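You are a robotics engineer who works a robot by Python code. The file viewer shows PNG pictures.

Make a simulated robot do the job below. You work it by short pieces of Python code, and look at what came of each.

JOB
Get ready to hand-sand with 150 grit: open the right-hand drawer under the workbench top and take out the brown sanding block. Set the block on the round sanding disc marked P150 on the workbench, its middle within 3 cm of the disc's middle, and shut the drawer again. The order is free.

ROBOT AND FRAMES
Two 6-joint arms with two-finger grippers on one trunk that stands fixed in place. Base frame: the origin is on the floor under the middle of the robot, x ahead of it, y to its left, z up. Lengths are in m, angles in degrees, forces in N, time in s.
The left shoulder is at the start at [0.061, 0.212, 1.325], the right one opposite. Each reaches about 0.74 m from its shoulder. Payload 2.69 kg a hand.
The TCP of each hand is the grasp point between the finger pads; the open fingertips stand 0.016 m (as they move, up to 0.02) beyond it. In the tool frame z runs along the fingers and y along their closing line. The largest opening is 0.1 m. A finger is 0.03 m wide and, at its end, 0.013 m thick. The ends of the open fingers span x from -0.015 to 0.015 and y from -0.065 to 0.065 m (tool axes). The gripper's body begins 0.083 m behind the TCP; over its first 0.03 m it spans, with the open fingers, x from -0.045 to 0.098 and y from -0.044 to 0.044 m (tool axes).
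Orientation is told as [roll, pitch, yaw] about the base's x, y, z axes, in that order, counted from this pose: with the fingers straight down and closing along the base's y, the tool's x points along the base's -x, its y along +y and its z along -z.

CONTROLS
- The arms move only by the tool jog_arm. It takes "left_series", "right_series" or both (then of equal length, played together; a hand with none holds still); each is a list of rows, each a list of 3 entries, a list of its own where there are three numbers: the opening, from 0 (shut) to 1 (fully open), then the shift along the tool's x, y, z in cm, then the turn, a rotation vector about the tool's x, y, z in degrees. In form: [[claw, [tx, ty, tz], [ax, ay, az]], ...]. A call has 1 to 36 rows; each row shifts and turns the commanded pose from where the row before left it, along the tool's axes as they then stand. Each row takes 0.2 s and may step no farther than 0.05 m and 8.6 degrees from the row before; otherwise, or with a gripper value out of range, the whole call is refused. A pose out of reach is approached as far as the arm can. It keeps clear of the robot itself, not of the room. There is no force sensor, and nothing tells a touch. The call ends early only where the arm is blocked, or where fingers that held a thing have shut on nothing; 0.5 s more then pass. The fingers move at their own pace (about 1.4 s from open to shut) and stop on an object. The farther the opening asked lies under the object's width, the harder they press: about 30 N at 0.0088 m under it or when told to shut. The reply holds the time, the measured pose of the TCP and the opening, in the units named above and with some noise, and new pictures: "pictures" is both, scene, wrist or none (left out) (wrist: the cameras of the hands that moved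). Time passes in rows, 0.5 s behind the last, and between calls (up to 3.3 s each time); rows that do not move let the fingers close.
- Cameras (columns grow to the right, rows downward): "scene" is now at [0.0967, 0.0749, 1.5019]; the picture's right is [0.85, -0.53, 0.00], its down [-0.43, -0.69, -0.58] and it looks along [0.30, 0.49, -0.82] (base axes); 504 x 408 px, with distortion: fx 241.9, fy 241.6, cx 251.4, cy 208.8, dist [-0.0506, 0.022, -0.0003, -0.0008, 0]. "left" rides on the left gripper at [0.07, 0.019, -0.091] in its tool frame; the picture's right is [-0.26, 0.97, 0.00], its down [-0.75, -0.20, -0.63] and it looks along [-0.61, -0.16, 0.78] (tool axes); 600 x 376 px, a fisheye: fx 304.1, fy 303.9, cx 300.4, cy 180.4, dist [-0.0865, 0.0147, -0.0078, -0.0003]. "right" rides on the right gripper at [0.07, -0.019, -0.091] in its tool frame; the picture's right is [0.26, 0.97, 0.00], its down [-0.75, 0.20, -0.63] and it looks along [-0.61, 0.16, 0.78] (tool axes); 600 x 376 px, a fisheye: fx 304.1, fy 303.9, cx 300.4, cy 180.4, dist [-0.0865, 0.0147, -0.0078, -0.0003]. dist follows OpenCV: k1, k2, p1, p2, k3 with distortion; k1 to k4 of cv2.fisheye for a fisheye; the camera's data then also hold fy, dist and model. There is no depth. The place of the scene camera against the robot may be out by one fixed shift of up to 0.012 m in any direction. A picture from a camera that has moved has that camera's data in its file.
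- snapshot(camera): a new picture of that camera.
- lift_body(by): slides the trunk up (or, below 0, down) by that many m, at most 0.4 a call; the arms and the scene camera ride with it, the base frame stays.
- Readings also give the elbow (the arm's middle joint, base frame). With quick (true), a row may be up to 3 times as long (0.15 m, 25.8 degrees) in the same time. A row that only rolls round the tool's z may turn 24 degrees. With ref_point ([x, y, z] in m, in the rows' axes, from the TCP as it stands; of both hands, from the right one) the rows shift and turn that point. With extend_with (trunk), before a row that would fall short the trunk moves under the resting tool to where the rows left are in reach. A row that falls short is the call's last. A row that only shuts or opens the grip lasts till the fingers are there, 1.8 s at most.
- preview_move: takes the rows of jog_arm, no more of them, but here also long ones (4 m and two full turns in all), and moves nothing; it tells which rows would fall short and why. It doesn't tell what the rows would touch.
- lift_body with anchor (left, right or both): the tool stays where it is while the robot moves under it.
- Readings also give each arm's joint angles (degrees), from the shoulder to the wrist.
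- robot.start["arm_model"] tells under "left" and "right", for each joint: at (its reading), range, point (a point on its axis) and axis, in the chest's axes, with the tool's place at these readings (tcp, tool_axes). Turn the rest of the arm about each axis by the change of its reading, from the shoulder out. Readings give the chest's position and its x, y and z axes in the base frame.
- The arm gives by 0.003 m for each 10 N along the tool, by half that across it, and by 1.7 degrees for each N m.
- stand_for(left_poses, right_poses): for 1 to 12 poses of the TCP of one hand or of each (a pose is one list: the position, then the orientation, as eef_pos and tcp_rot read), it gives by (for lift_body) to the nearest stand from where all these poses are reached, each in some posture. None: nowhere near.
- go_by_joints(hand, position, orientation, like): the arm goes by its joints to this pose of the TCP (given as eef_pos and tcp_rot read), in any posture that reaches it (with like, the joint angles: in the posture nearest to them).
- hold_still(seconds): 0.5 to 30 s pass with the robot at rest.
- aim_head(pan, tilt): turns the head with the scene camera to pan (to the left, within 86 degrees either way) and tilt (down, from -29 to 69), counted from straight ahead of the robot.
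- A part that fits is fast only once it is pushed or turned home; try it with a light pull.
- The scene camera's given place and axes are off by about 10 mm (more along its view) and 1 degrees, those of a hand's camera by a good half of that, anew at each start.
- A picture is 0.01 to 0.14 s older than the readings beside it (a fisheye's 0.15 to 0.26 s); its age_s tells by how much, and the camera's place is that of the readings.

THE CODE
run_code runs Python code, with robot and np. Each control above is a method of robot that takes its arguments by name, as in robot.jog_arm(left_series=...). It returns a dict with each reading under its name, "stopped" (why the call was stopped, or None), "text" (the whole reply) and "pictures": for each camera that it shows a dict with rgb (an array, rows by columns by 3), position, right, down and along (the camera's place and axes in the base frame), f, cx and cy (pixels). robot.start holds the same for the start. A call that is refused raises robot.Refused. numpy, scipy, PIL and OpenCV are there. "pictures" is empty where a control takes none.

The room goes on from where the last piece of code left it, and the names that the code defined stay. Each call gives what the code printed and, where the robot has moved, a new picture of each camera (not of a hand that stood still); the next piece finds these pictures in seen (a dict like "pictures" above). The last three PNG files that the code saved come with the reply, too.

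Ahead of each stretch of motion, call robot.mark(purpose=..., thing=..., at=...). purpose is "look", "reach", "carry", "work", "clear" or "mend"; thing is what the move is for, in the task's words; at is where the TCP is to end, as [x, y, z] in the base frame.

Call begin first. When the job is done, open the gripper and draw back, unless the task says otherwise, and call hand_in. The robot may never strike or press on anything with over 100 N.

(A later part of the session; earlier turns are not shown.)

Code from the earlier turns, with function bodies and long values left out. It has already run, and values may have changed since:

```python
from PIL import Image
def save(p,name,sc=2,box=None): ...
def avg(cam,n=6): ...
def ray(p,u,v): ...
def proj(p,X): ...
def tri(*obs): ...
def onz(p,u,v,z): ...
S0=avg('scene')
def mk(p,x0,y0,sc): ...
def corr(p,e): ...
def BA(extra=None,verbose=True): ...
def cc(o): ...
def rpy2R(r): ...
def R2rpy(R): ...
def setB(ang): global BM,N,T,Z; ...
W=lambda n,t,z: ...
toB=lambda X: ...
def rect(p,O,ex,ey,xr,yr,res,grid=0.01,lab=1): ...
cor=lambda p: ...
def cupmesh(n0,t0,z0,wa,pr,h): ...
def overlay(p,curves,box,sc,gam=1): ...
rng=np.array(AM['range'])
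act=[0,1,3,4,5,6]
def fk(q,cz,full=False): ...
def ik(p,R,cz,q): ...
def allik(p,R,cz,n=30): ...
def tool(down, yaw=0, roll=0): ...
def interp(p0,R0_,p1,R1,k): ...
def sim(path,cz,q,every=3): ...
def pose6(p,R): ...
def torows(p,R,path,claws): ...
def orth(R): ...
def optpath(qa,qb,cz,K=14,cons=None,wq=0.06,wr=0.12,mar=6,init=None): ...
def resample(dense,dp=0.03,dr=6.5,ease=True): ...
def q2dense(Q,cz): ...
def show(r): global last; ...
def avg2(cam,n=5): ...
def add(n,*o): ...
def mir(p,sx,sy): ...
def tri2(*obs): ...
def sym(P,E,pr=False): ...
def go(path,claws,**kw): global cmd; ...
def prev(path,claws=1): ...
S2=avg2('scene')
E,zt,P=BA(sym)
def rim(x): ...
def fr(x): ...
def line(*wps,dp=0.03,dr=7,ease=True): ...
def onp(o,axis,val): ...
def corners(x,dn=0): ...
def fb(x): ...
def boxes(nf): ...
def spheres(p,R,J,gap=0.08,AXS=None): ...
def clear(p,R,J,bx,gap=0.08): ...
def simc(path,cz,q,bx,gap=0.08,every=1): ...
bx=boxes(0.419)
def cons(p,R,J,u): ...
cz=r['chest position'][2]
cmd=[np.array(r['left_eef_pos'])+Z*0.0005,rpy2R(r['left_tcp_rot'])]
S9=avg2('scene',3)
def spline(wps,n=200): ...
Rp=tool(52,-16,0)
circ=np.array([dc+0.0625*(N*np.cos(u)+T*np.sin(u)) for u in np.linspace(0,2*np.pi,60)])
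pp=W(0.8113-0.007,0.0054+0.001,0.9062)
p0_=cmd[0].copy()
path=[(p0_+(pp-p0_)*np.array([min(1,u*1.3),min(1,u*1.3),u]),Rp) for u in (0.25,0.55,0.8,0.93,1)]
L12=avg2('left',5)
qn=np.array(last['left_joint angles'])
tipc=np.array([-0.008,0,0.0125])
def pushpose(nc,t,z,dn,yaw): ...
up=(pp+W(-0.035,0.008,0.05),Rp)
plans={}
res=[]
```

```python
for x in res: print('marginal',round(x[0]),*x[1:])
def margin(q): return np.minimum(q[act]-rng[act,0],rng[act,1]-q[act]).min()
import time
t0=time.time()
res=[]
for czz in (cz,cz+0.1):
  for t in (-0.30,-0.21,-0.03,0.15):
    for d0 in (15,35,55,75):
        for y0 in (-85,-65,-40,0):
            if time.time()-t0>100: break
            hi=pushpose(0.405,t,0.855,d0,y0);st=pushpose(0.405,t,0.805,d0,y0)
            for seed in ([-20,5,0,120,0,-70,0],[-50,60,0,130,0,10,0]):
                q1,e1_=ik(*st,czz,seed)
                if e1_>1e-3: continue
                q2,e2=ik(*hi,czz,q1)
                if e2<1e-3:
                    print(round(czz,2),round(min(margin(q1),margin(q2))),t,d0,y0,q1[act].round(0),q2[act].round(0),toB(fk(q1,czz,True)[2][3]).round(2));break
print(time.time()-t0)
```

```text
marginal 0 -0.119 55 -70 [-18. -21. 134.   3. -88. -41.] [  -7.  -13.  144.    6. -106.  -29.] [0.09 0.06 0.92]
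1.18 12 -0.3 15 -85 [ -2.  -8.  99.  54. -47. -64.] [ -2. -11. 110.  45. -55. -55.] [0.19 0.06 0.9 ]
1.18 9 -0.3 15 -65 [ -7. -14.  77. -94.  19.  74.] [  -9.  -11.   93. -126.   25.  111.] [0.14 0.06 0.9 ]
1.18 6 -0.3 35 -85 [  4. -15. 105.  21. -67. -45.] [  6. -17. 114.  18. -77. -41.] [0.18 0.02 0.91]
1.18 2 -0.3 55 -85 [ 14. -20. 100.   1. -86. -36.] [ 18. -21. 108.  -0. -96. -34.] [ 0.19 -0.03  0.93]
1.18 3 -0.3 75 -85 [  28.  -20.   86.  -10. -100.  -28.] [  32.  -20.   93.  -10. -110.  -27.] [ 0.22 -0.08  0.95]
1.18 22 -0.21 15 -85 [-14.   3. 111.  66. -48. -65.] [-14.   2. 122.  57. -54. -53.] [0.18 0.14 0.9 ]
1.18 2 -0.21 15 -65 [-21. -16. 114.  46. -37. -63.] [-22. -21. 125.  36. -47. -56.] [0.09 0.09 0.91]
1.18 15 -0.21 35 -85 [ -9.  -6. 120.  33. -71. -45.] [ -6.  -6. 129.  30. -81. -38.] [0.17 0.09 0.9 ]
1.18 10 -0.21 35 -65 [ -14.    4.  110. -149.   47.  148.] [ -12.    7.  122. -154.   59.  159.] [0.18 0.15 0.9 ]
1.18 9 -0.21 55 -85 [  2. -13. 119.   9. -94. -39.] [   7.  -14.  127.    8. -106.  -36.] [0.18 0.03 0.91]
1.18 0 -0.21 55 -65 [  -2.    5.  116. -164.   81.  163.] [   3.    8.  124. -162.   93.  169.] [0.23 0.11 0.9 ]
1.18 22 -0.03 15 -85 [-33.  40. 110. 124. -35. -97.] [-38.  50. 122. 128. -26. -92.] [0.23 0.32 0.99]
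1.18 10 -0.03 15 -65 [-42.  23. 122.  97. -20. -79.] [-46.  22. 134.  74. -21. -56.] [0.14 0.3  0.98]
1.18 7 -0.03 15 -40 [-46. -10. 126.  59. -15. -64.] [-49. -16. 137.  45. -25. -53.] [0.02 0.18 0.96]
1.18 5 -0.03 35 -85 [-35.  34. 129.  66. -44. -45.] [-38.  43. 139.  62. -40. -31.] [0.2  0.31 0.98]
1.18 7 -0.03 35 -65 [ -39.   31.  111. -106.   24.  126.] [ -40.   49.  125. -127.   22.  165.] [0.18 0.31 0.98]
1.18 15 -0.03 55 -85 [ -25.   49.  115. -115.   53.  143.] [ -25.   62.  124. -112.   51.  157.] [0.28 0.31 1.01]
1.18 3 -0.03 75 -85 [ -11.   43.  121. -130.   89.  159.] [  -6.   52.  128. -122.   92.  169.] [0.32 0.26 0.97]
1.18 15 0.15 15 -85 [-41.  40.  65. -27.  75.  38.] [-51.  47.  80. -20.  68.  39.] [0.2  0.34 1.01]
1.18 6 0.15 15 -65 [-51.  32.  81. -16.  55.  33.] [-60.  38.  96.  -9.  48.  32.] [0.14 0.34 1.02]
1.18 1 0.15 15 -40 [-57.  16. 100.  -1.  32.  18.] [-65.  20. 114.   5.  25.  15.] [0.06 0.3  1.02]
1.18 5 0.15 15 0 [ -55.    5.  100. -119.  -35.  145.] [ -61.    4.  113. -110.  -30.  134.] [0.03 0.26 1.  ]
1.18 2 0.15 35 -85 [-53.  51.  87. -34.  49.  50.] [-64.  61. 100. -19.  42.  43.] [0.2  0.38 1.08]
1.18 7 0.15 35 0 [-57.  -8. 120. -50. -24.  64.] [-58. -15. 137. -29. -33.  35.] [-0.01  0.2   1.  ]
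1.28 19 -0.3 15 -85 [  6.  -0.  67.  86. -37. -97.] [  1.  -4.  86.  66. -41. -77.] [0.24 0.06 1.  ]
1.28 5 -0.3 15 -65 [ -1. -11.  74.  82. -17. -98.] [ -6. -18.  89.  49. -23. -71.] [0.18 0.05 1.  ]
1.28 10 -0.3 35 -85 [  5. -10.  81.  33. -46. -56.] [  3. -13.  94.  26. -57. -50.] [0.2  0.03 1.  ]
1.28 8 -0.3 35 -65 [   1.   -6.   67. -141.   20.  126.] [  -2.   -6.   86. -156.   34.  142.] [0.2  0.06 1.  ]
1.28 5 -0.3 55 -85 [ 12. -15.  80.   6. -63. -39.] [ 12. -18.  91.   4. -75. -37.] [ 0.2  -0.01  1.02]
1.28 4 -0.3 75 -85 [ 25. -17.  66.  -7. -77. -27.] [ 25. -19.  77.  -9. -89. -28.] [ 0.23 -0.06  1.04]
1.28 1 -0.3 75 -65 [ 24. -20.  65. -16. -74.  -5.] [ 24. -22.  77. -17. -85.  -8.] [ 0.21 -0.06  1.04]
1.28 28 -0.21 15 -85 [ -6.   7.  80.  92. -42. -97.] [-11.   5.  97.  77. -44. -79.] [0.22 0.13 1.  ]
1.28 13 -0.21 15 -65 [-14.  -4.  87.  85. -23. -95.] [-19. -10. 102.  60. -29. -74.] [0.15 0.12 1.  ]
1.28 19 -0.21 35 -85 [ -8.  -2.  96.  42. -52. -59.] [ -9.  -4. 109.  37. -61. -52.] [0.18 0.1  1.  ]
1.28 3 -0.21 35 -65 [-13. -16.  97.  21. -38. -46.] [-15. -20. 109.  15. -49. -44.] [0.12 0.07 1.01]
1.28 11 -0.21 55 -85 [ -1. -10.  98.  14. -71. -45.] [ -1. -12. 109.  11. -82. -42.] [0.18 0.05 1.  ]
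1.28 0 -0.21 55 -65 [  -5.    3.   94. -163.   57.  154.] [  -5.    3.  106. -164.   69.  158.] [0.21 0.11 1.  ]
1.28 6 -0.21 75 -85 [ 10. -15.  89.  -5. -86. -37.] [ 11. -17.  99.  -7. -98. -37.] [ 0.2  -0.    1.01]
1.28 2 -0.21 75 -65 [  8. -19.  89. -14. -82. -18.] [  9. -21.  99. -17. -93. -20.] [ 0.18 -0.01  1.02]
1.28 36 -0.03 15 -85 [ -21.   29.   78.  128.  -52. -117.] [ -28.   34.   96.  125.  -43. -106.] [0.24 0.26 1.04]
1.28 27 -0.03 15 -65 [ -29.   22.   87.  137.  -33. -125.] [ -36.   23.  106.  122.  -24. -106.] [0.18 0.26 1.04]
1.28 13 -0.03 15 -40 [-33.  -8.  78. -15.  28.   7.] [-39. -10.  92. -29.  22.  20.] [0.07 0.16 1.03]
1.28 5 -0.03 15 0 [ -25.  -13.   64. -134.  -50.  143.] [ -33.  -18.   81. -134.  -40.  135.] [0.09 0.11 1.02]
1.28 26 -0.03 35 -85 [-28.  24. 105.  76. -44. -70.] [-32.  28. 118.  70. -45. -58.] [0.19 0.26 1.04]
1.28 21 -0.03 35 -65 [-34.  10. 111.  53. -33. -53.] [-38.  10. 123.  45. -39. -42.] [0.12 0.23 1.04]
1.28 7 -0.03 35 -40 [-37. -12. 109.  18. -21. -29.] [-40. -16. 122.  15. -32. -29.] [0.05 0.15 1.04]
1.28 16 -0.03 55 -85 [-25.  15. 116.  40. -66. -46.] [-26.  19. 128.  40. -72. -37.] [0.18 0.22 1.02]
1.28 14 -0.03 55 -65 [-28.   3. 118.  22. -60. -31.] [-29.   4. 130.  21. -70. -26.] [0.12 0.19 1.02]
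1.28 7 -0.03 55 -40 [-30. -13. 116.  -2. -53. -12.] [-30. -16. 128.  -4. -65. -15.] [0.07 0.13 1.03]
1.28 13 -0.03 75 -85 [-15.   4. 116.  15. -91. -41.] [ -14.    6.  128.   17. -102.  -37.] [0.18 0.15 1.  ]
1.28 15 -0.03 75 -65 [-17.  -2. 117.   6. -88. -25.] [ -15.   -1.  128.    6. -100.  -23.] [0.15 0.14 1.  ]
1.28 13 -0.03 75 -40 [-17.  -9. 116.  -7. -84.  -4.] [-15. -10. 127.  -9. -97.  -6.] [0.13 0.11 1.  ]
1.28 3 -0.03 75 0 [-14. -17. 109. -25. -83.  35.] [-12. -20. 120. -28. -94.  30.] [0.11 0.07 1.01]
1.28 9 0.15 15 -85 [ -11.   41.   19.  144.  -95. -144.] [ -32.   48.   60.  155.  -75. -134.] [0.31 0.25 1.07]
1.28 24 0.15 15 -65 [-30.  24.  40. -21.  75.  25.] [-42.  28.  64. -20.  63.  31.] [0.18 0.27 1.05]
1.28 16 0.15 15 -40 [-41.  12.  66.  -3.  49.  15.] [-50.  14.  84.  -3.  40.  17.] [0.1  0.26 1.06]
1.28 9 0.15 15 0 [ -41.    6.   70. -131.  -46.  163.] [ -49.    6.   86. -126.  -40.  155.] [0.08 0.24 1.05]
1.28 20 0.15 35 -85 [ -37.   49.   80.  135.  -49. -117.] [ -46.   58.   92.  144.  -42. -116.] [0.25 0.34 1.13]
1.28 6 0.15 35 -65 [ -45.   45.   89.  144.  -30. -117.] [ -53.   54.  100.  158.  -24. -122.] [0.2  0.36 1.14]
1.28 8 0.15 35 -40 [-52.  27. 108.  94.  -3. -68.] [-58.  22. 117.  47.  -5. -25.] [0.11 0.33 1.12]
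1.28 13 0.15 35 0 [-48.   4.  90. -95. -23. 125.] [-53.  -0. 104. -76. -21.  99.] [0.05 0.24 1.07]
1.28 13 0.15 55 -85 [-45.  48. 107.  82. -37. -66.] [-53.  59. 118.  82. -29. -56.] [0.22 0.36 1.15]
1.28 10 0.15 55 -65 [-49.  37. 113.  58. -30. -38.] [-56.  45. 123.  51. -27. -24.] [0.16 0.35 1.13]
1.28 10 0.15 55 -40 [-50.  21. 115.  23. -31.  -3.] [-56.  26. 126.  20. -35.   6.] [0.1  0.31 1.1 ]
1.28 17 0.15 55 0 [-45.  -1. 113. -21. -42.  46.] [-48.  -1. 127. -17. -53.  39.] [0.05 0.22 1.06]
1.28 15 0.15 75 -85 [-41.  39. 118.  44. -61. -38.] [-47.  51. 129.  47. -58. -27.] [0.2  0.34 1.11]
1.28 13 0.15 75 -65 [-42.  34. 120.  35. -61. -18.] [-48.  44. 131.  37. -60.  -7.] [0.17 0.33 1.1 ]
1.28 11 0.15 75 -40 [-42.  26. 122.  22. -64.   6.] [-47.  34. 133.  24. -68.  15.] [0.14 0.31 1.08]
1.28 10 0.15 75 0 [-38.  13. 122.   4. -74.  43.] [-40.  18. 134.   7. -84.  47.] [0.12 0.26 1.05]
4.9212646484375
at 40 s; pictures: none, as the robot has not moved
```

```python
G=0.05
tipL=np.array([-0.008,G/2+0.0065,0.0125])
def pushpose(nc,t,z,dn,yaw,roll=0):
    R=tool(dn,yaw,roll);return (W(nc-0.007,t,z)-R@tipL,R)
for t,nc,zc in ((-0.115,0.378,0.77),(-0.04,0.403,0.795),(0.0,0.403,0.795)):
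    for d0 in (20,28,36,44):
        for y0 in (-90,-80,-70,-60):
            hi=pushpose(0.40,t,0.86,d0,y0);st=pushpose(nc,t,zc,d0,y0)
            q1,e1_=ik(*st,cz,[-25,15,0,125,45,-55,-45]);q2,e2=ik(*hi,cz,q1)
            if max(e1_,e2)<1e-3 and q1[5]<0:
                r=robot.preview_move(left_series=torows(cmd[0],cmd[1],[up,pushpose(0.58,t*.8,0.90,d0,y0*.7),hi,st],0.5))
                print(t,d0,y0,round(min(margin(q1),margin(q2))),q1[act].round(0),q2[act].round(0),'body clr %.3f'%clear(*pushpose(0.419-(.026 if t<-.1 else 0),t,zc,d0,y0),None,bx,G)['front'][4:].min(),r['text'][:90])
for t,nc,zc in ((-0.115,0.74,0.765),(-0.02,0.768,0.775)):
    for d1,y1 in ((22,-5),(25,-15),(32,-10),(32,-18),(38,-10)):
        en=pushpose(nc,t,zc,d1,y1);q1,e=ik(*en,cz,[20,20,0,50,-30,-25,40]);print('end',t,d1,y1,q1[act].round(0),round(e,4),'top %.3f'%clear(*en,fk(q1,cz,True)[2],boxes(.767),G)['top'].min())
```

```text
-0.115 20 -90 9 [-29.  11. 116.  78. -50. -76.] [-29.  19. 135.  69. -51. -52.] body clr 0.012 every row is in reach
-0.115 20 -80 6 [-33.   2. 118.  69. -46. -74.] [-33.   5. 138.  56. -53. -50.] body clr 0.030 every row is in reach
-0.115 20 -70 5 [-36.  -8. 120.  61. -41. -74.] [-35. -10. 139.  45. -54. -53.] body clr 0.046 left hand would fall short: row 3, 4 (row 3: the arm would meet the robot's body; short by
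-0.115 28 -90 5 [-29.   7. 122.  61. -57. -64.] [-27.  16. 139.  57. -62. -42.] body clr 0.012 every row is in reach
-0.115 28 -80 2 [-32.  -3. 124.  52. -54. -63.] [-30.   1. 142.  44. -65. -42.] body clr 0.029 every row is in reach
-0.115 28 -70 1 [-35. -14. 124.  43. -50. -63.] [-32. -15. 143.  33. -67. -47.] body clr 0.045 left hand would fall short: row 3, 4 (row 3: the arm would meet the robot's body; short by
-0.115 36 -90 1 [-27.   2. 126.  47. -67. -57.] [-24.  12. 143.  47. -76. -36.] body clr 0.012 every row is in reach
-0.04 20 -90 11 [-35.  34. 117. 103. -40. -83.] [-41.  44. 133.  97. -31. -67.] body clr -0.015 every row is in reach
-0.04 20 -80 6 [-39.  25. 122.  89. -35. -75.] [-44.  29. 138.  76. -32. -55.] body clr 0.004 every row is in reach
-0.04 20 -70 4 [-42.  13. 125.  75. -32. -68.] [-46.  13. 140.  60. -37. -50.] body clr 0.020 every row is in reach
-0.04 20 -60 2 [-44.   0. 127.  63. -31. -64.] [-48.  -4. 142.  50. -40. -51.] body clr 0.034 every row is in reach
-0.04 28 -90 5 [-36.  31. 125.  81. -43. -64.] [-41.  40. 139.  74. -38. -47.] body clr -0.011 every row is in reach
-0.04 28 -80 1 [-39.  20. 128.  67. -42. -57.] [-43.  25. 143.  58. -43. -40.] body clr 0.005 every row is in reach
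-0.04 36 -90 0 [-36.  27. 131.  64. -52. -51.] [-39.  37. 144.  60. -50. -34.] body clr -0.003 every row is in reach
0.0 20 -90 17 [-39.  43. 113. 121. -38. -97.] [-45.  59. 127. 135. -24. -98.] body clr -0.015 left hand would fall short: row 3 (row 3: the arm can't take that pose from this posture; 
0.0 20 -80 9 [-43.  36. 119. 112. -30. -90.] [-50.  46. 135. 103. -19. -74.] body clr 0.004 every row is in reach
0.0 20 -70 5 [-46.  25. 124.  94. -25. -78.] [-52.  27. 139.  74. -24. -55.] body clr 0.020 every row is in reach
0.0 20 -60 3 [-48.  11. 127.  76. -23. -69.] [-53.   9. 141.  58. -29. -50.] body clr 0.034 every row is in reach
0.0 28 -90 7 [-41.  41. 123.  97. -36. -75.] [-48.  56. 137.  94. -23. -61.] body clr -0.011 every row is in reach
0.0 28 -80 3 [-45.  31. 127.  81. -33. -63.] [-51.  39. 141.  69. -28. -44.] body clr 0.005 every row is in reach
0.0 28 -70 0 [-47.  19. 130.  65. -33. -54.] [-51.  22. 144.  53. -35. -38.] body clr 0.019 every row is in reach
0.0 36 -90 2 [-42.  38. 129.  75. -42. -56.] [-48.  52. 142.  69. -32. -39.] body clr -0.003 every row is in reach
end -0.115 22 -5 [  36.   14.   12. -100.  -31.  135.] 0.0 top 0.047
end -0.115 25 -15 [ 26.  16.  31. -87. -19. 115.] 0.0 top 0.043
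end -0.115 32 -10 [ 29.  13.  34. -56. -27.  86.] 0.0 top 0.038
end -0.115 32 -18 [ 25.  14.  42. -45. -22.  70.] 0.0001 top 0.037
end -0.115 38 -10 [ 31.  12.  39. -37. -33.  67.] 0.0001 top 0.032
end -0.02 22 -5 [ 22.  22.  33. -84. -23. 120.] 0.0 top 0.024
end -0.02 25 -15 [ 17.  25.  41. -75. -12. 110.] 0.0 top 0.020
end -0.02 32 -10 [ 20.  21.  49. -34. -26.  68.] 0.0 top 0.012
end -0.02 32 -18 [ 16.  23.  54. -19. -22.  51.] 0.0 top 0.012
end -0.02 38 -10 [ 21.  22.  54. -17. -35.  52.] 0.0001 top 0.004
at 40 s; pictures: scene
```

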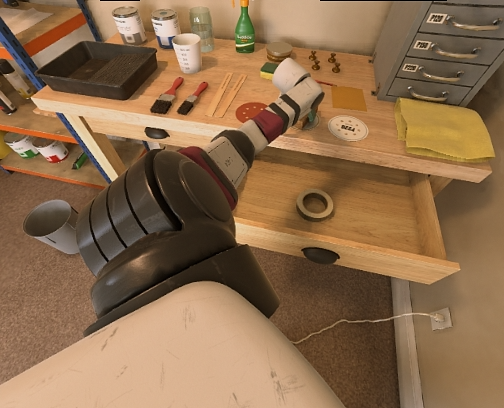

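```python
tc=-0.119;zc=0.766
st=pushpose(0.374,tc,0.778,20,-80)
qs,e=ik(*st,cz,[-33,2,0,118,69,-46,-74]);print(qs,e)
bxb=dict(bx);bxb['block']=([0.75,-0.04,0.88],[0.87,0.05,0.91])
up=(pp+W(-0.03,0.008,0.06),Rp)
qu,e=ik(*up,cz,qn)
def cons(p,R,J,u):
    c_=clear(p,R,J,bxb,0.055)
    return [6*np.linalg.norm(np.maximum(0,m-c_[k])) for k,m in (('top',.035),('front',.022),('cup',.015),('block',.025))]+[3*max(0,0.275-toB(J[5])[0]),3*max(0,0.205-J[3][1])]
mid=ik(*pushpose(0.42,-0.13,0.89,20,-75),cz,qs)[0]
init=[qu+(mid-qu)*u for u in np.linspace(0,1,14)[1:]]+[mid+(qs-mid)*u for u in np.linspace(0,1,6)[1:-1]]
Q=optpath(qu,qs,cz,K=18,cons=cons,wq=0.04,mar=5,init=init)
dense=q2dense(Q,cz);dense[0]=up;dense[-1]=st
rel0=(pp+Z*0.0045,Rp)
dense=interp(*rel0,*up,20)+dense;dense=[rel0]+dense
def pushat(n): return pushpose(n,tc,np.interp(n,[0.374,0.386],[0.778,zc]),np.interp(n,[0.40,0.58],[20,36]),np.interp(n,[0.40,0.68],[-80,-30]))
back=resample(dense,0.03,7.5)
ns=np.r_[0.379,0.385,0.392,0.401,0.414,np.arange(0.432,0.70,0.02),0.708,0.719,0.726,0.729]
push=[pushat(n) for n in ns]
q=simc(back,cz,qn,bxb,0.055)
q=simc(push,cz,q,lambda i:boxes(max(0.419,ns[i]+0.028)),G)
print(len(back),len(push));prev(back);prev(back[::2]+push+[pushat(0.748)])
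```

```text
[-33.456    0.3016   0.     120.5645  66.5168 -47.3396 -72.309 ] 9.84975186641299e-07
0 [0.799 0.008 0.921] [ 0.59 -0.17 -0.79] [ 31.  46.  67.  28. -68.  23.] e0.000 s5 block:-10(1) top:17(1) front:137(20)
1 [0.788 0.011 0.94 ] [ 0.59 -0.17 -0.79] [ 28.  49.  75.  30. -72.  26.] e0.000 s7 block:8(1) top:36(1) front:139(20)
2 [0.774 0.014 0.966] [ 0.59 -0.17 -0.79] [ 26.  52.  83.  33. -77.  30.] e0.000 s8 block:34(1) top:62(1) front:145(20)
3 [0.746 0.006 0.96 ] [ 0.6  -0.23 -0.77] [ 19.  53.  94.  34. -76.  33.] e0.000 s10 block:27(1) top:55(1) front:134(20)
4 [ 0.719 -0.003  0.954] [ 0.6  -0.3  -0.74] [ 12.  54. 102.  35. -73.  36.] e0.000 s9 block:24(1) top:48(1) front:127(20)
5 [ 0.691 -0.012  0.948] [ 0.59 -0.36 -0.72] [  6.  54. 109.  34. -69.  38.] e0.000 s7 block:37(0) top:42(1) front:124(20)
6 [ 0.663 -0.02   0.942] [ 0.58 -0.43 -0.69] [  1.  53. 115.  33. -66.  38.] e0.000 s6 top:44(1) block:55(0) front:123(20)
7 [ 0.635 -0.028  0.936] [ 0.56 -0.49 -0.66] [ -4.  52. 121.  32. -62.  38.] e0.000 s5 top:58(1) block:78(0) front:123(20)
8 [ 0.607 -0.036  0.931] [ 0.54 -0.56 -0.63] [ -8.  49. 125.  30. -58.  37.] e0.000 s4 top:76(0) block:104(0) front:113(10)
9 [ 0.579 -0.044  0.925] [ 0.51 -0.62 -0.6 ] [-12.  46. 129.  29. -55.  33.] e0.000 s4 front:91(10) top:98(0) block:130(0)
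10 [ 0.551 -0.051  0.92 ] [ 0.48 -0.68 -0.56] [-16.  42. 132.  29. -52.  29.] e0.000 s5 front:71(10) top:123(0) sideL:131(21)
11 [ 0.522 -0.058  0.915] [ 0.44 -0.73 -0.52] [-19.  37. 135.  30. -49.  22.] e0.000 s6 front:52(10) sideL:127(10) tape:135(1)
12 [ 0.494 -0.065  0.909] [ 0.41 -0.78 -0.47] [-22.  32. 137.  32. -47.  15.] e0.000 s8 front:37(10) cup:119(6) sideL:123(10)
13 [ 0.466 -0.071  0.903] [ 0.37 -0.82 -0.43] [-25.  26. 139.  36. -46.   5.] e0.000 s9 front:25(10) cup:105(6) sideL:121(10)
14 [ 0.438 -0.078  0.895] [ 0.34 -0.87 -0.37] [-29.  20. 140.  42. -43.  -6.] e0.000 s12 front:19(10) cup:94(1) floor:114(10)
15 [ 0.41  -0.084  0.886] [ 0.3  -0.9  -0.31] [-32.  15. 139.  50. -42. -21.] e0.000 s15 front:27(10) cup:77(1) floor:103(10)
16 [ 0.384 -0.089  0.874] [ 0.27 -0.92 -0.3 ] [-35.   9. 139.  55. -44. -36.] e0.000 s15 front:23(1) cup:64(1) floor:98(10)
17 [ 0.361 -0.095  0.856] [ 0.24 -0.92 -0.3 ] [-36.   5. 137.  58. -47. -46.] e0.000 s11 front:20(1) cup:46(1) floor:93(10)
18 [ 0.345 -0.1    0.831] [ 0.2  -0.93 -0.31] [-36.   2. 133.  61. -49. -55.] e0.000 s9 cup:25(1) front:29(2) floor:85(10)
19 [ 0.336 -0.105  0.804] [ 0.17 -0.93 -0.33] [-35.   1. 127.  64. -49. -64.] e0.000 s8 cup:13(1) front:38(2) floor:73(1)
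20 [ 0.333 -0.109  0.784] [ 0.16 -0.93 -0.34] [-34.   0. 123.  66. -48. -70.] e0.000 s6 cup:12(2) front:40(2) floor:61(1)
21 [ 0.333 -0.11   0.775] [ 0.16 -0.93 -0.34] [-33.   0. 121.  67. -47. -72.] e0.000 s3 cup:12(2) front:40(2) floor:55(1)
0 [ 0.338 -0.11   0.77 ] [ 0.16 -0.93 -0.34] [-32.   2. 119.  68. -46. -73.] e0.000 s2 cup:9(2) front:37(2) floor:50(1)
1 [ 0.344 -0.11   0.764] [ 0.16 -0.93 -0.34] [-31.   3. 117.  69. -45. -73.] e0.000 s2 cup:3(2) front:31(2) floor:42(1)
2 [ 0.351 -0.11   0.763] [ 0.16 -0.93 -0.34] [-30.   4. 116.  70. -44. -73.] e0.000 s1 cup:-2(2) front:25(2) floor:36(1)
3 [ 0.36  -0.11   0.763] [ 0.17 -0.92 -0.34] [-29.   6. 115.  70. -44. -71.] e0.000 s1 cup:-2(2) front:25(2) floor:36(1)
4 [ 0.373 -0.112  0.763] [ 0.2  -0.91 -0.36] [-28.   5. 116.  66. -43. -67.] e0.000 s4 cup:-1(2) front:26(2) floor:37(1)
5 [ 0.391 -0.113  0.763] [ 0.25 -0.89 -0.39] [-26.   4. 115.  59. -41. -61.] e0.000 s6 cup:0(2) front:27(2) floor:37(1)
6 [ 0.41  -0.116  0.764] [ 0.3  -0.86 -0.42] [-24.   4. 115.  52. -40. -54.] e0.000 s7 cup:0(0) front:28(0) floor:38(1)
7 [ 0.43  -0.118  0.764] [ 0.35 -0.83 -0.44] [-22.   3. 114.  44. -40. -46.] e0.000 s8 cup:0(0) front:27(0) floor:38(1)
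8 [ 0.45  -0.12   0.765] [ 0.39 -0.79 -0.47] [-19.   3. 112.  37. -39. -39.] e0.000 s8 cup:0(0) front:28(0) floor:39(1)
9 [ 0.47  -0.122  0.765] [ 0.43 -0.75 -0.5 ] [-16.   2. 110.  30. -39. -31.] e0.000 s8 cup:0(0) front:28(0) floor:40(1)
10 [ 0.491 -0.124  0.766] [ 0.47 -0.71 -0.53] [-13.   3. 108.  23. -40. -23.] e0.000 s8 cup:0(0) front:28(0) floor:40(1)
11 [ 0.511 -0.126  0.766] [ 0.5  -0.66 -0.55] [-10.   3. 105.  17. -40. -16.] e0.000 s8 cup:0(0) front:28(0) floor:41(1)
12 [ 0.531 -0.128  0.767] [ 0.53 -0.62 -0.58] [ -6.   4. 102.  11. -41.  -8.] e0.000 s7 cup:0(0) front:28(0) floor:42(1)
13 [ 0.552 -0.13   0.767] [ 0.56 -0.58 -0.59] [ -3.   5.  98.   7. -41.  -2.] e0.000 s7 cup:0(0) front:28(0) floor:42(1)
14 [ 0.573 -0.132  0.767] [ 0.6  -0.54 -0.59] [  0.   6.  93.   2. -39.   5.] e0.000 s6 cup:0(0) front:28(0) floor:43(1)
15 [ 0.594 -0.134  0.767] [ 0.63 -0.5  -0.59] [  3.   7.  88.  -2. -38.  11.] e0.000 s7 cup:0(0) front:28(0) floor:43(1)
16 [ 0.615 -0.136  0.767] [ 0.66 -0.46 -0.59] [  7.   8.  82.  -6. -36.  18.] e0.000 s7 cup:0(0) front:28(0) floor:43(1)
17 [ 0.636 -0.138  0.767] [ 0.69 -0.42 -0.59] [ 10.  10.  76. -11. -35.  25.] e0.000 s7 cup:0(0) front:28(0) floor:43(1)
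18 [ 0.656 -0.139  0.767] [ 0.7  -0.4  -0.59] [ 14.  11.  70. -11. -33.  28.] e0.000 s6 cup:0(0) front:28(0) floor:44(1)
19 [ 0.672 -0.139  0.767] [ 0.7  -0.4  -0.59] [ 16.  13.  66.  -9. -31.  28.] e0.000 s4 cup:0(0) front:28(0) floor:44(1)
20 [ 0.683 -0.139  0.767] [ 0.7  -0.4  -0.59] [ 18.  14.  63.  -8. -30.  28.] e0.000 s3 cup:0(0) front:28(0) top:42(3)
21 [ 0.69  -0.139  0.767] [ 0.7  -0.4  -0.59] [ 20.  15.  61.  -7. -29.  27.] e0.000 s2 cup:0(0) front:28(0) top:37(3)
22 [ 0.693 -0.139  0.767] [ 0.7  -0.4  -0.59] [ 20.  15.  60.  -6. -28.  27.] e0.000 s1 cup:0(0) front:28(0) top:35(3)
22 23
22 every row is in reach
35 every row is in reach
at 40 s; pictures: scene
```

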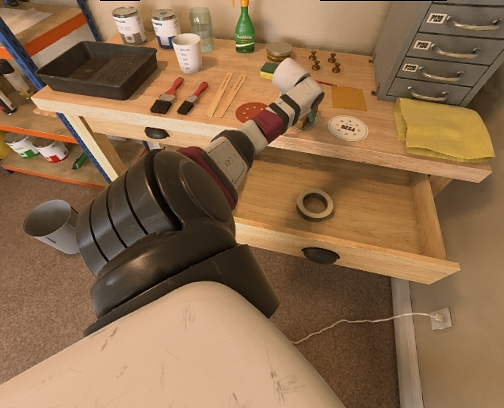

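```python
robot.mark(purpose='clear',thing='brown sanding block',at=[float(x) for x in back[2][0]])
r=go([rel0,rel0]+back[:3],[0.6,0.84,0.84,0.84,0.84],pictures='wrist')
save(r['pictures']['left'],'a.png',2)
if not r['stopped'] and r['left_finger_gap']>0.08:
    robot.mark(purpose='reach',thing='right-hand drawer',at=[float(x) for x in st[0]])
    path=interp(*back[2],*back[3],2)+back[4:]
    r=go(path,np.interp(np.arange(len(path)),[1,11],[0.84,0.5]))
    S13=avg2('scene',5);save(S13,'b.png',6,(200,70,420,310))
```

```text
t 42.1 stopped None B [0.7727 0.0155 0.9662] rot [-0.1, -38.1, 29.1] gap 0.0837 q [25.5, 52.4, 0.0, 83.5, 32.9, -77.3, 30.1] chest [-0.0006, 0.0003, 1.1836]
pos err (bench, mm) [-1.3632  1.1572  0.0426] rot err [-0.1073 -0.0875 -0.2515]
t 46.5 stopped None B [ 0.3347 -0.1106  0.7744] rot [0.1, -69.9, -35.4] gap 0.0498 q [-33.3, 0.5, 0.0, 120.7, 66.2, -47.4, -71.9] chest [-0.0002, 0.0003, 1.1837]
pos err (bench, mm) [ 1.2443 -0.3476 -0.3577] rot err [0.0879 0.0999 0.0687]
at 46 s; pictures: scene, left, a.png, b.png
```

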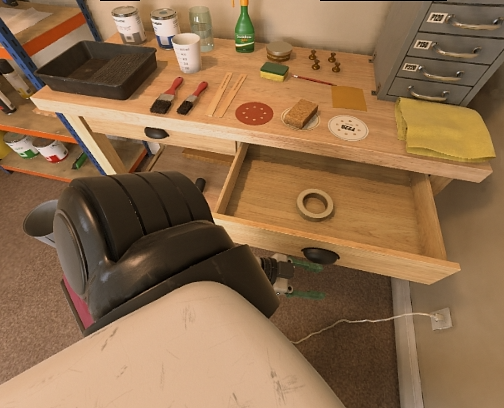

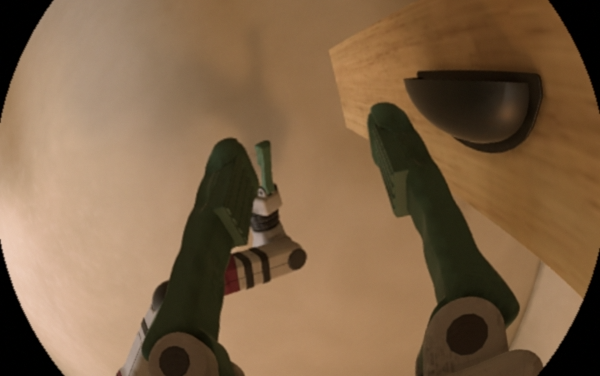

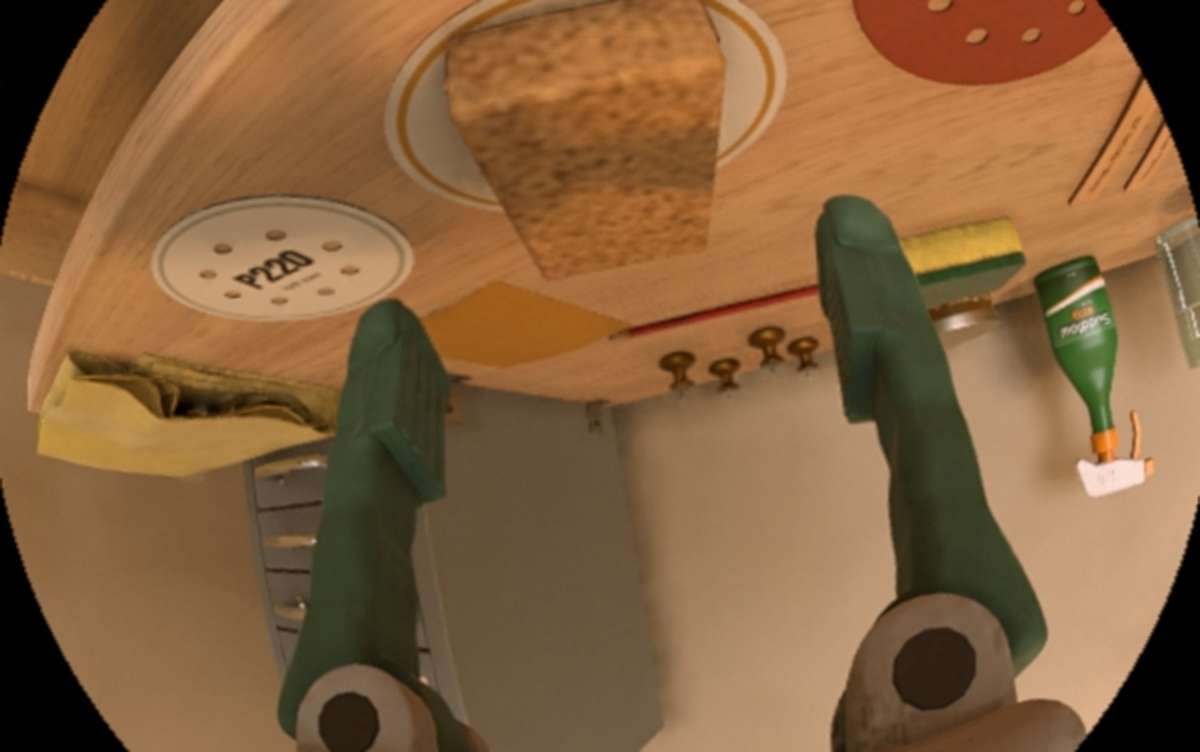

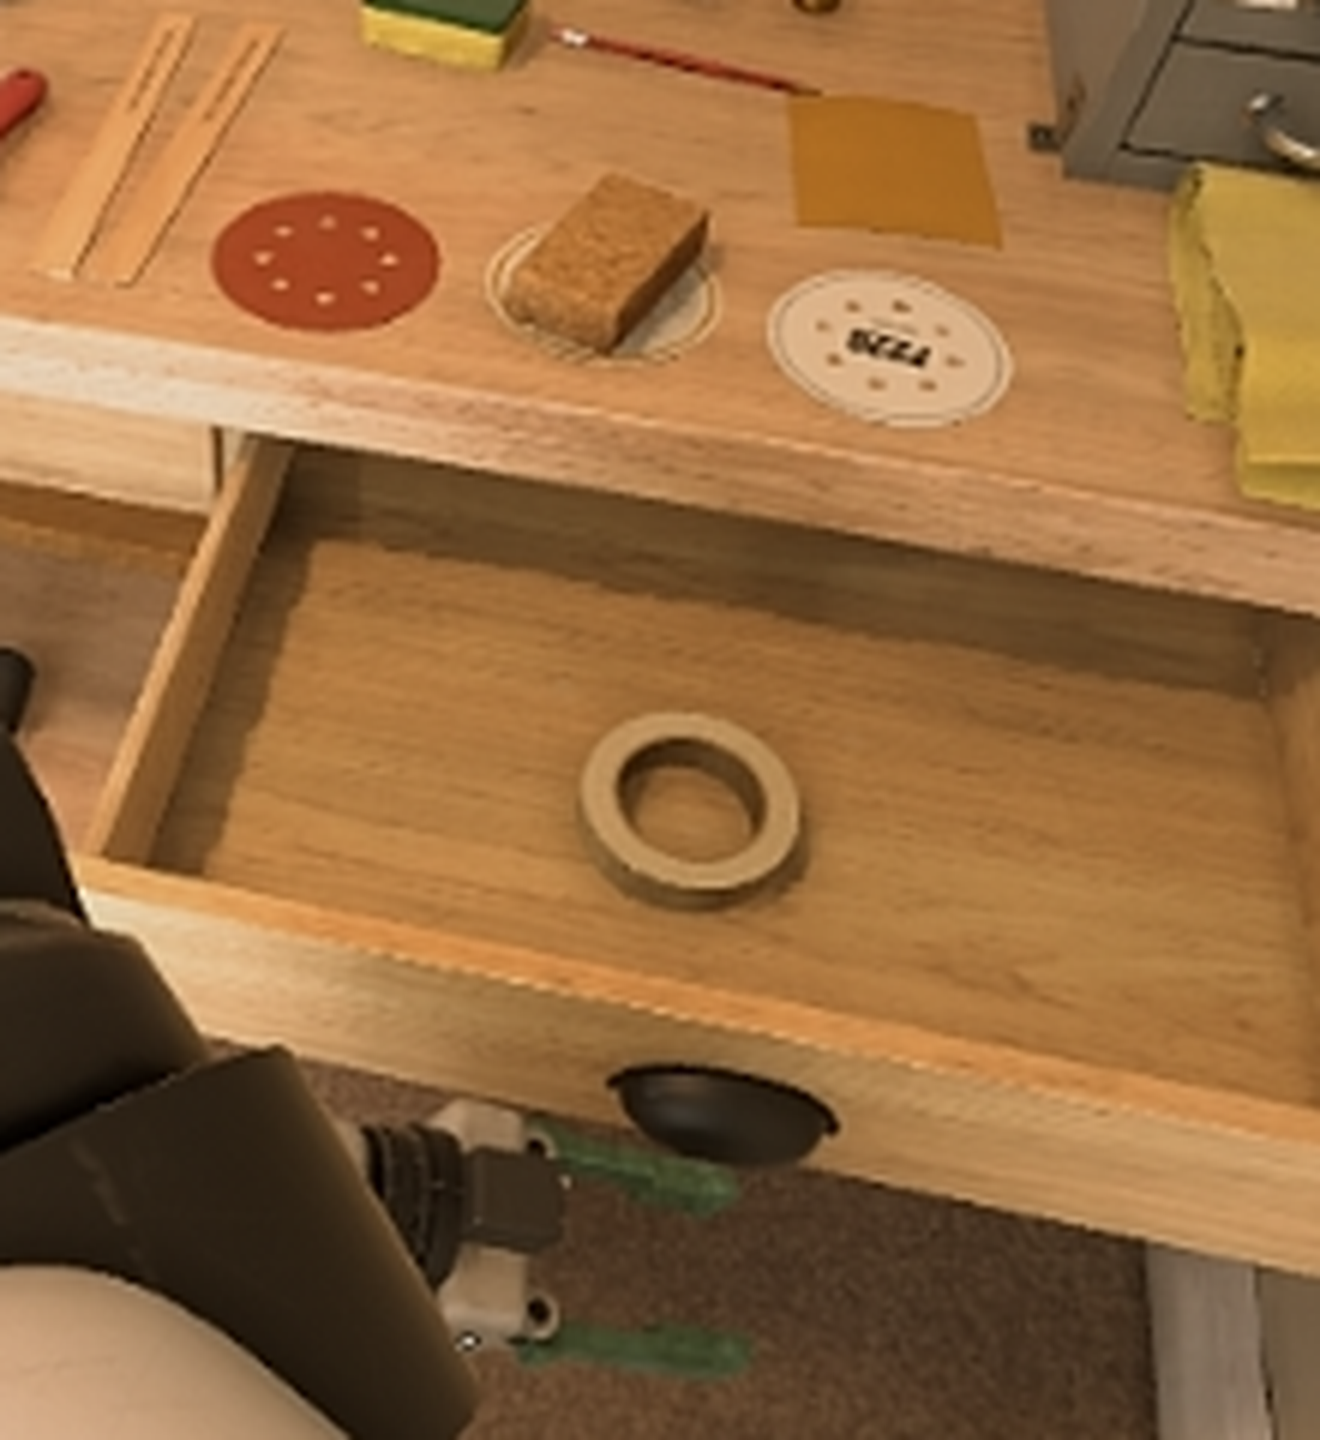

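```python
ns=np.r_[0.379,0.385,0.392,0.401,0.414,np.arange(0.432,0.70,0.02),0.709,0.723,0.734,0.741,0.745,0.747]
push=[pushat(n) for n in ns]
robot.mark(purpose='work',thing='right-hand drawer',at=[float(x) for x in push[-1][0]])
r=go(push,0.5)
S14=avg2('scene',6);L14=avg2('left',5)
ims=[rect(cor(p),W(0.767,0,0),-T,Z,(-0.30,0.50),(0.68,0.83),0.0005,0.02,2) for p in (S2,S0,S14)]
Image.fromarray(np.vstack(ims)).save('a.png')
mk_=[np.array([P['cupL'],P['cupR']]),np.array([P['drawer BR'],P['drawer BR']+Z*.12]),np.array([P['drawer BR']+T*u for u in np.linspace(0,.4,20)]),rim([0.7649,-0.1172,0.7563,0.0458,0.0258,-0.0031])]
Image.fromarray(overlay(cor(L14),mk_,(0,0,600,376),2.6,.8)).save('b.png')
```

```text
t 51.6 stopped stopped in row 24 (left hand): the arm was blocked; the commanded pose is now the measured one B [ 0.7048 -0.1375  0.7656] rot [-0.2, -54.0, 15.1] gap 0.0498 q [22.1, 16.3, 0.0, 56.1, -4.6, -26.8, 26.4] chest [0.0001, 0.0011, 1.1829]
pos err (bench, mm) [-6.6571  1.3244 -1.2752] rot err [-0.0427 -0.0003 -0.1763]
at 52 s; pictures: scene, left, a.png, b.png
```

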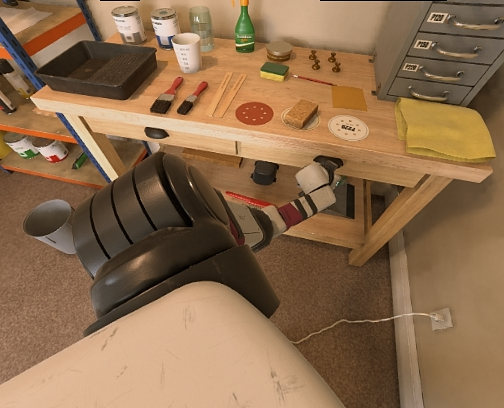

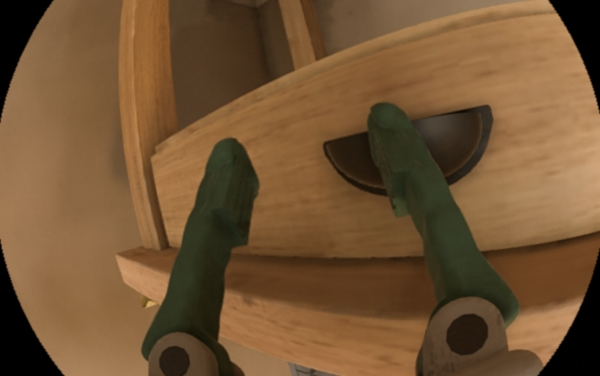

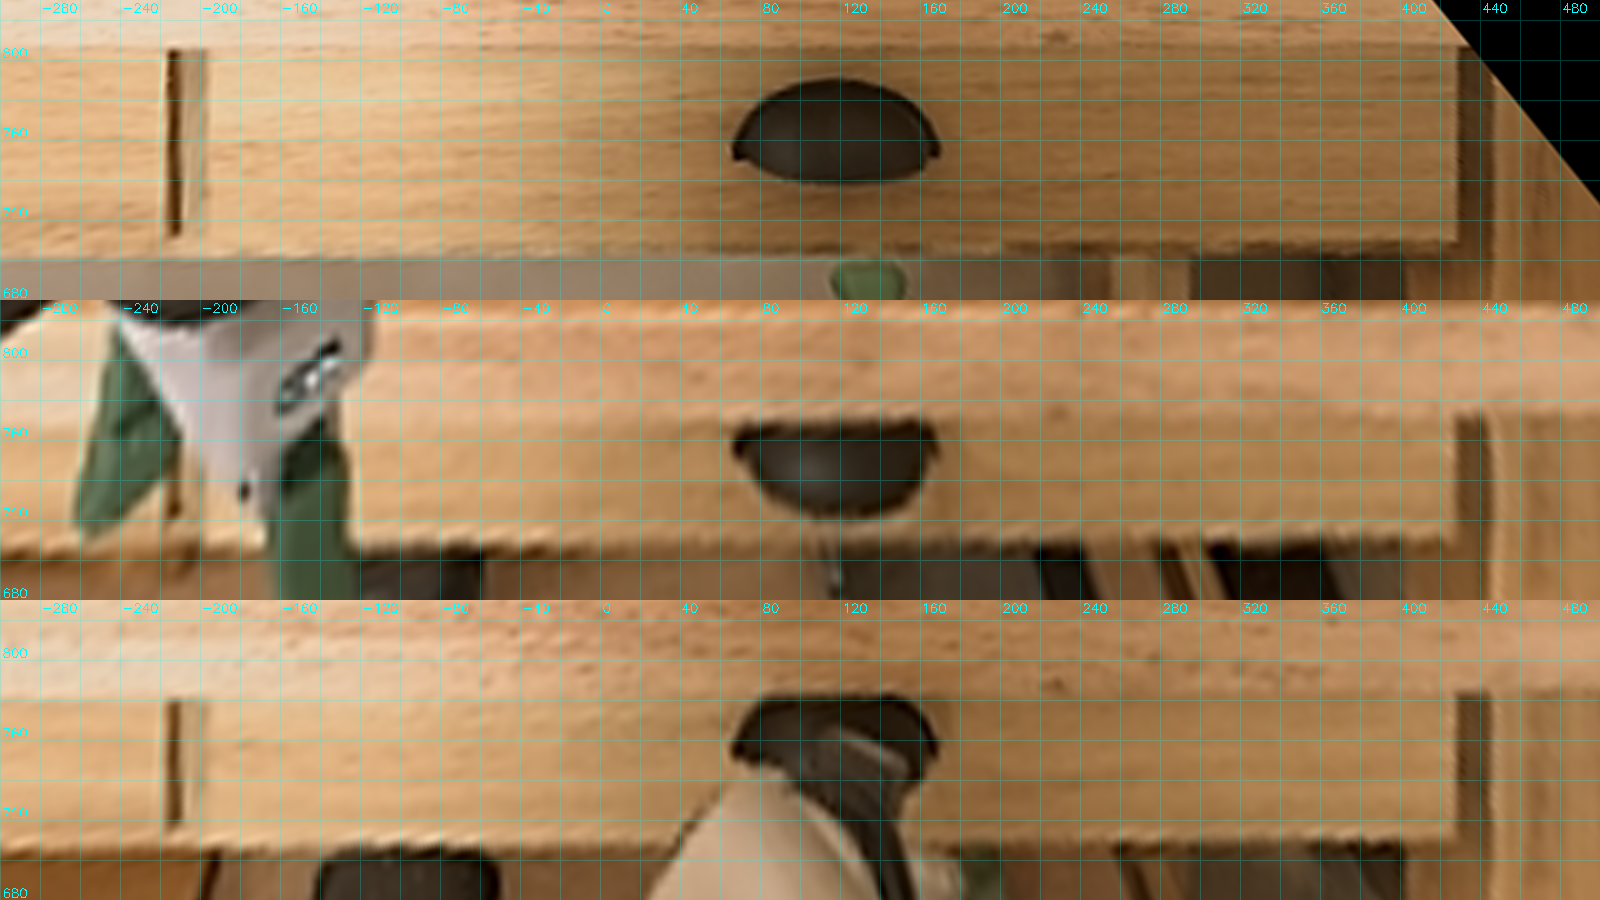

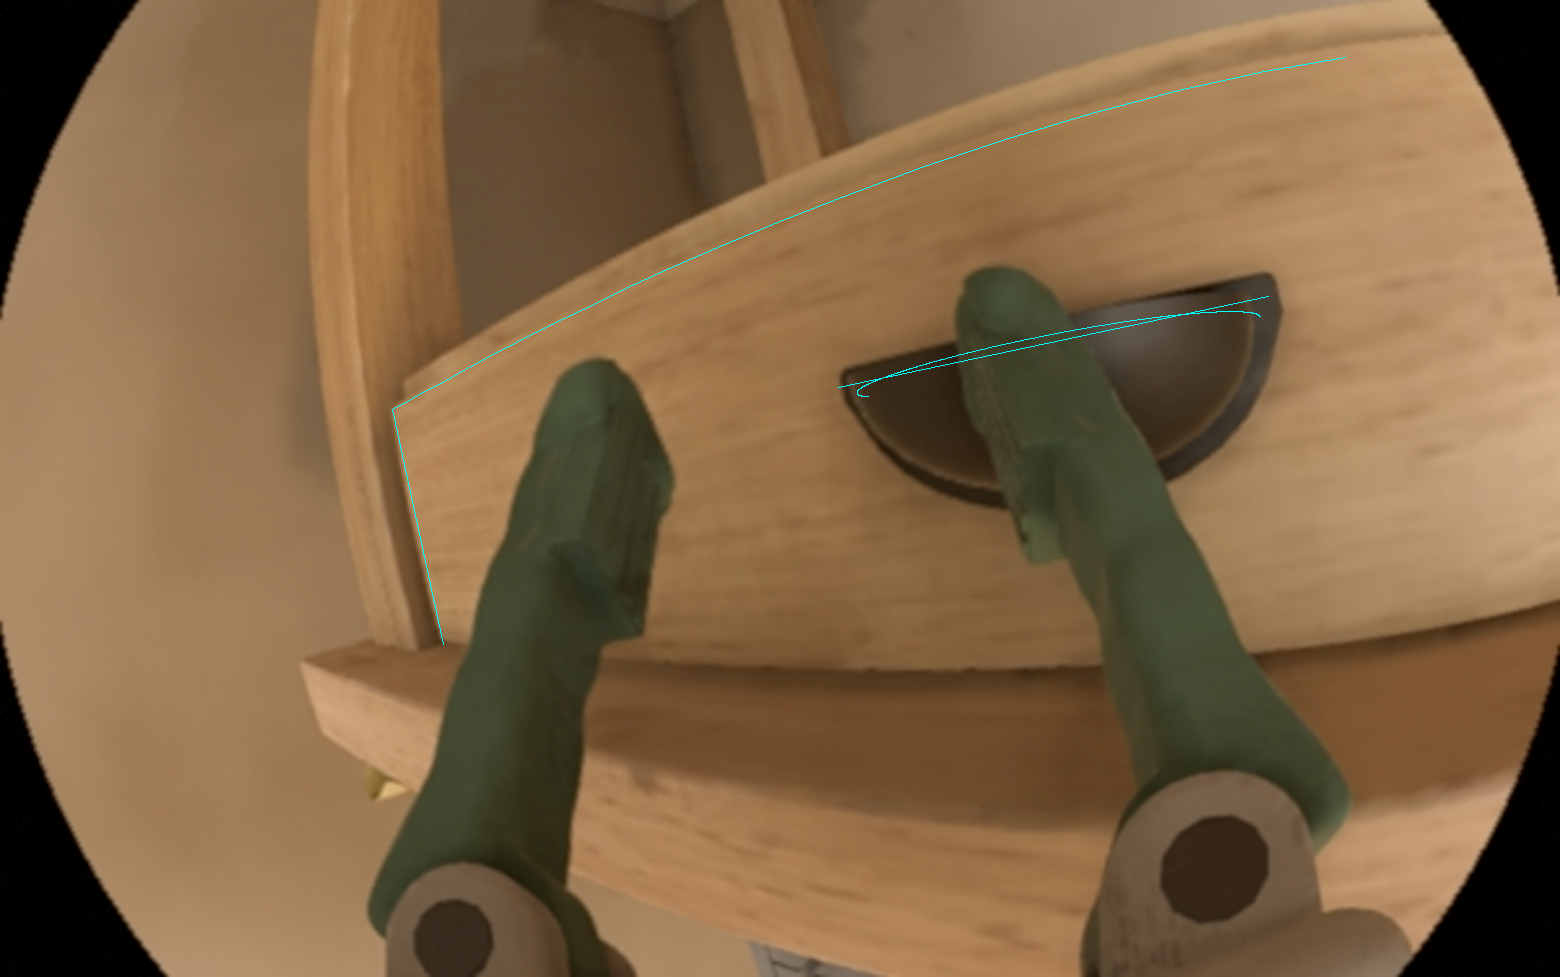

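```python
cmd=[np.array(last['left_eef_pos']),rpy2R(last['left_tcp_rot'])]
end=(cmd[0]+W(-0.11,0.04,0.04),cmd[1])
path=line(end,dp=0.024)
r=prev(path)
if 'every row' in r['text']:
    robot.mark(purpose='clear',thing='right-hand drawer',at=[float(x) for x in end[0]])
    r=go(path,np.interp(np.arange(len(path)),[0,len(path)-2],[0.5,1.0]))
S15=avg2('scene',6)
ims=[rect(cor(p),W(0.767,0,0),-T,Z,(-0.30,0.50),(0.68,0.83),0.0005,0.02,2) for p in (S2,S15)]
Image.fromarray(np.vstack(ims)).save('a.png')
ims=[rect(cor(p),W(0,0,z),-T,N,(-0.10,0.10),(0.71,0.91),0.0004,0.01,2) for p,z in ((S9,zt),(S15,zt),(S15,zt+0.025))]
Image.fromarray(np.hstack(ims)).save('b.png')
save(S15,'c.png',3)
w=mk(S13,200,70,6)
print('block top centre',np.mean([onp(w(*o),2,zt+0.025) for o in [(503,287),(614,323),(712,208),(609,171)]],0),'disc',onp(mk(S9,180,100,7)(844,128),2,zt))
```

```text
8 every row is in reach
t 53.5 stopped None B [ 0.5952 -0.0976  0.8058] rot [-0.2, -53.8, 15.2] gap 0.0996 q [-0.4, 8.3, 0.0, 99.8, -9.3, -48.0, 22.0] chest [-0.0004, 0.0008, 1.183]
pos err (bench, mm) [ 0.4703 -0.0063  0.2   ] rot err [-0.0808  0.1998 -0.0596]
block top centre [0.8133 0.0061 0.9062] disc [0.8102 0.0057 0.8812]
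at 54 s; pictures: scene, left, a.png, b.png, c.png
```

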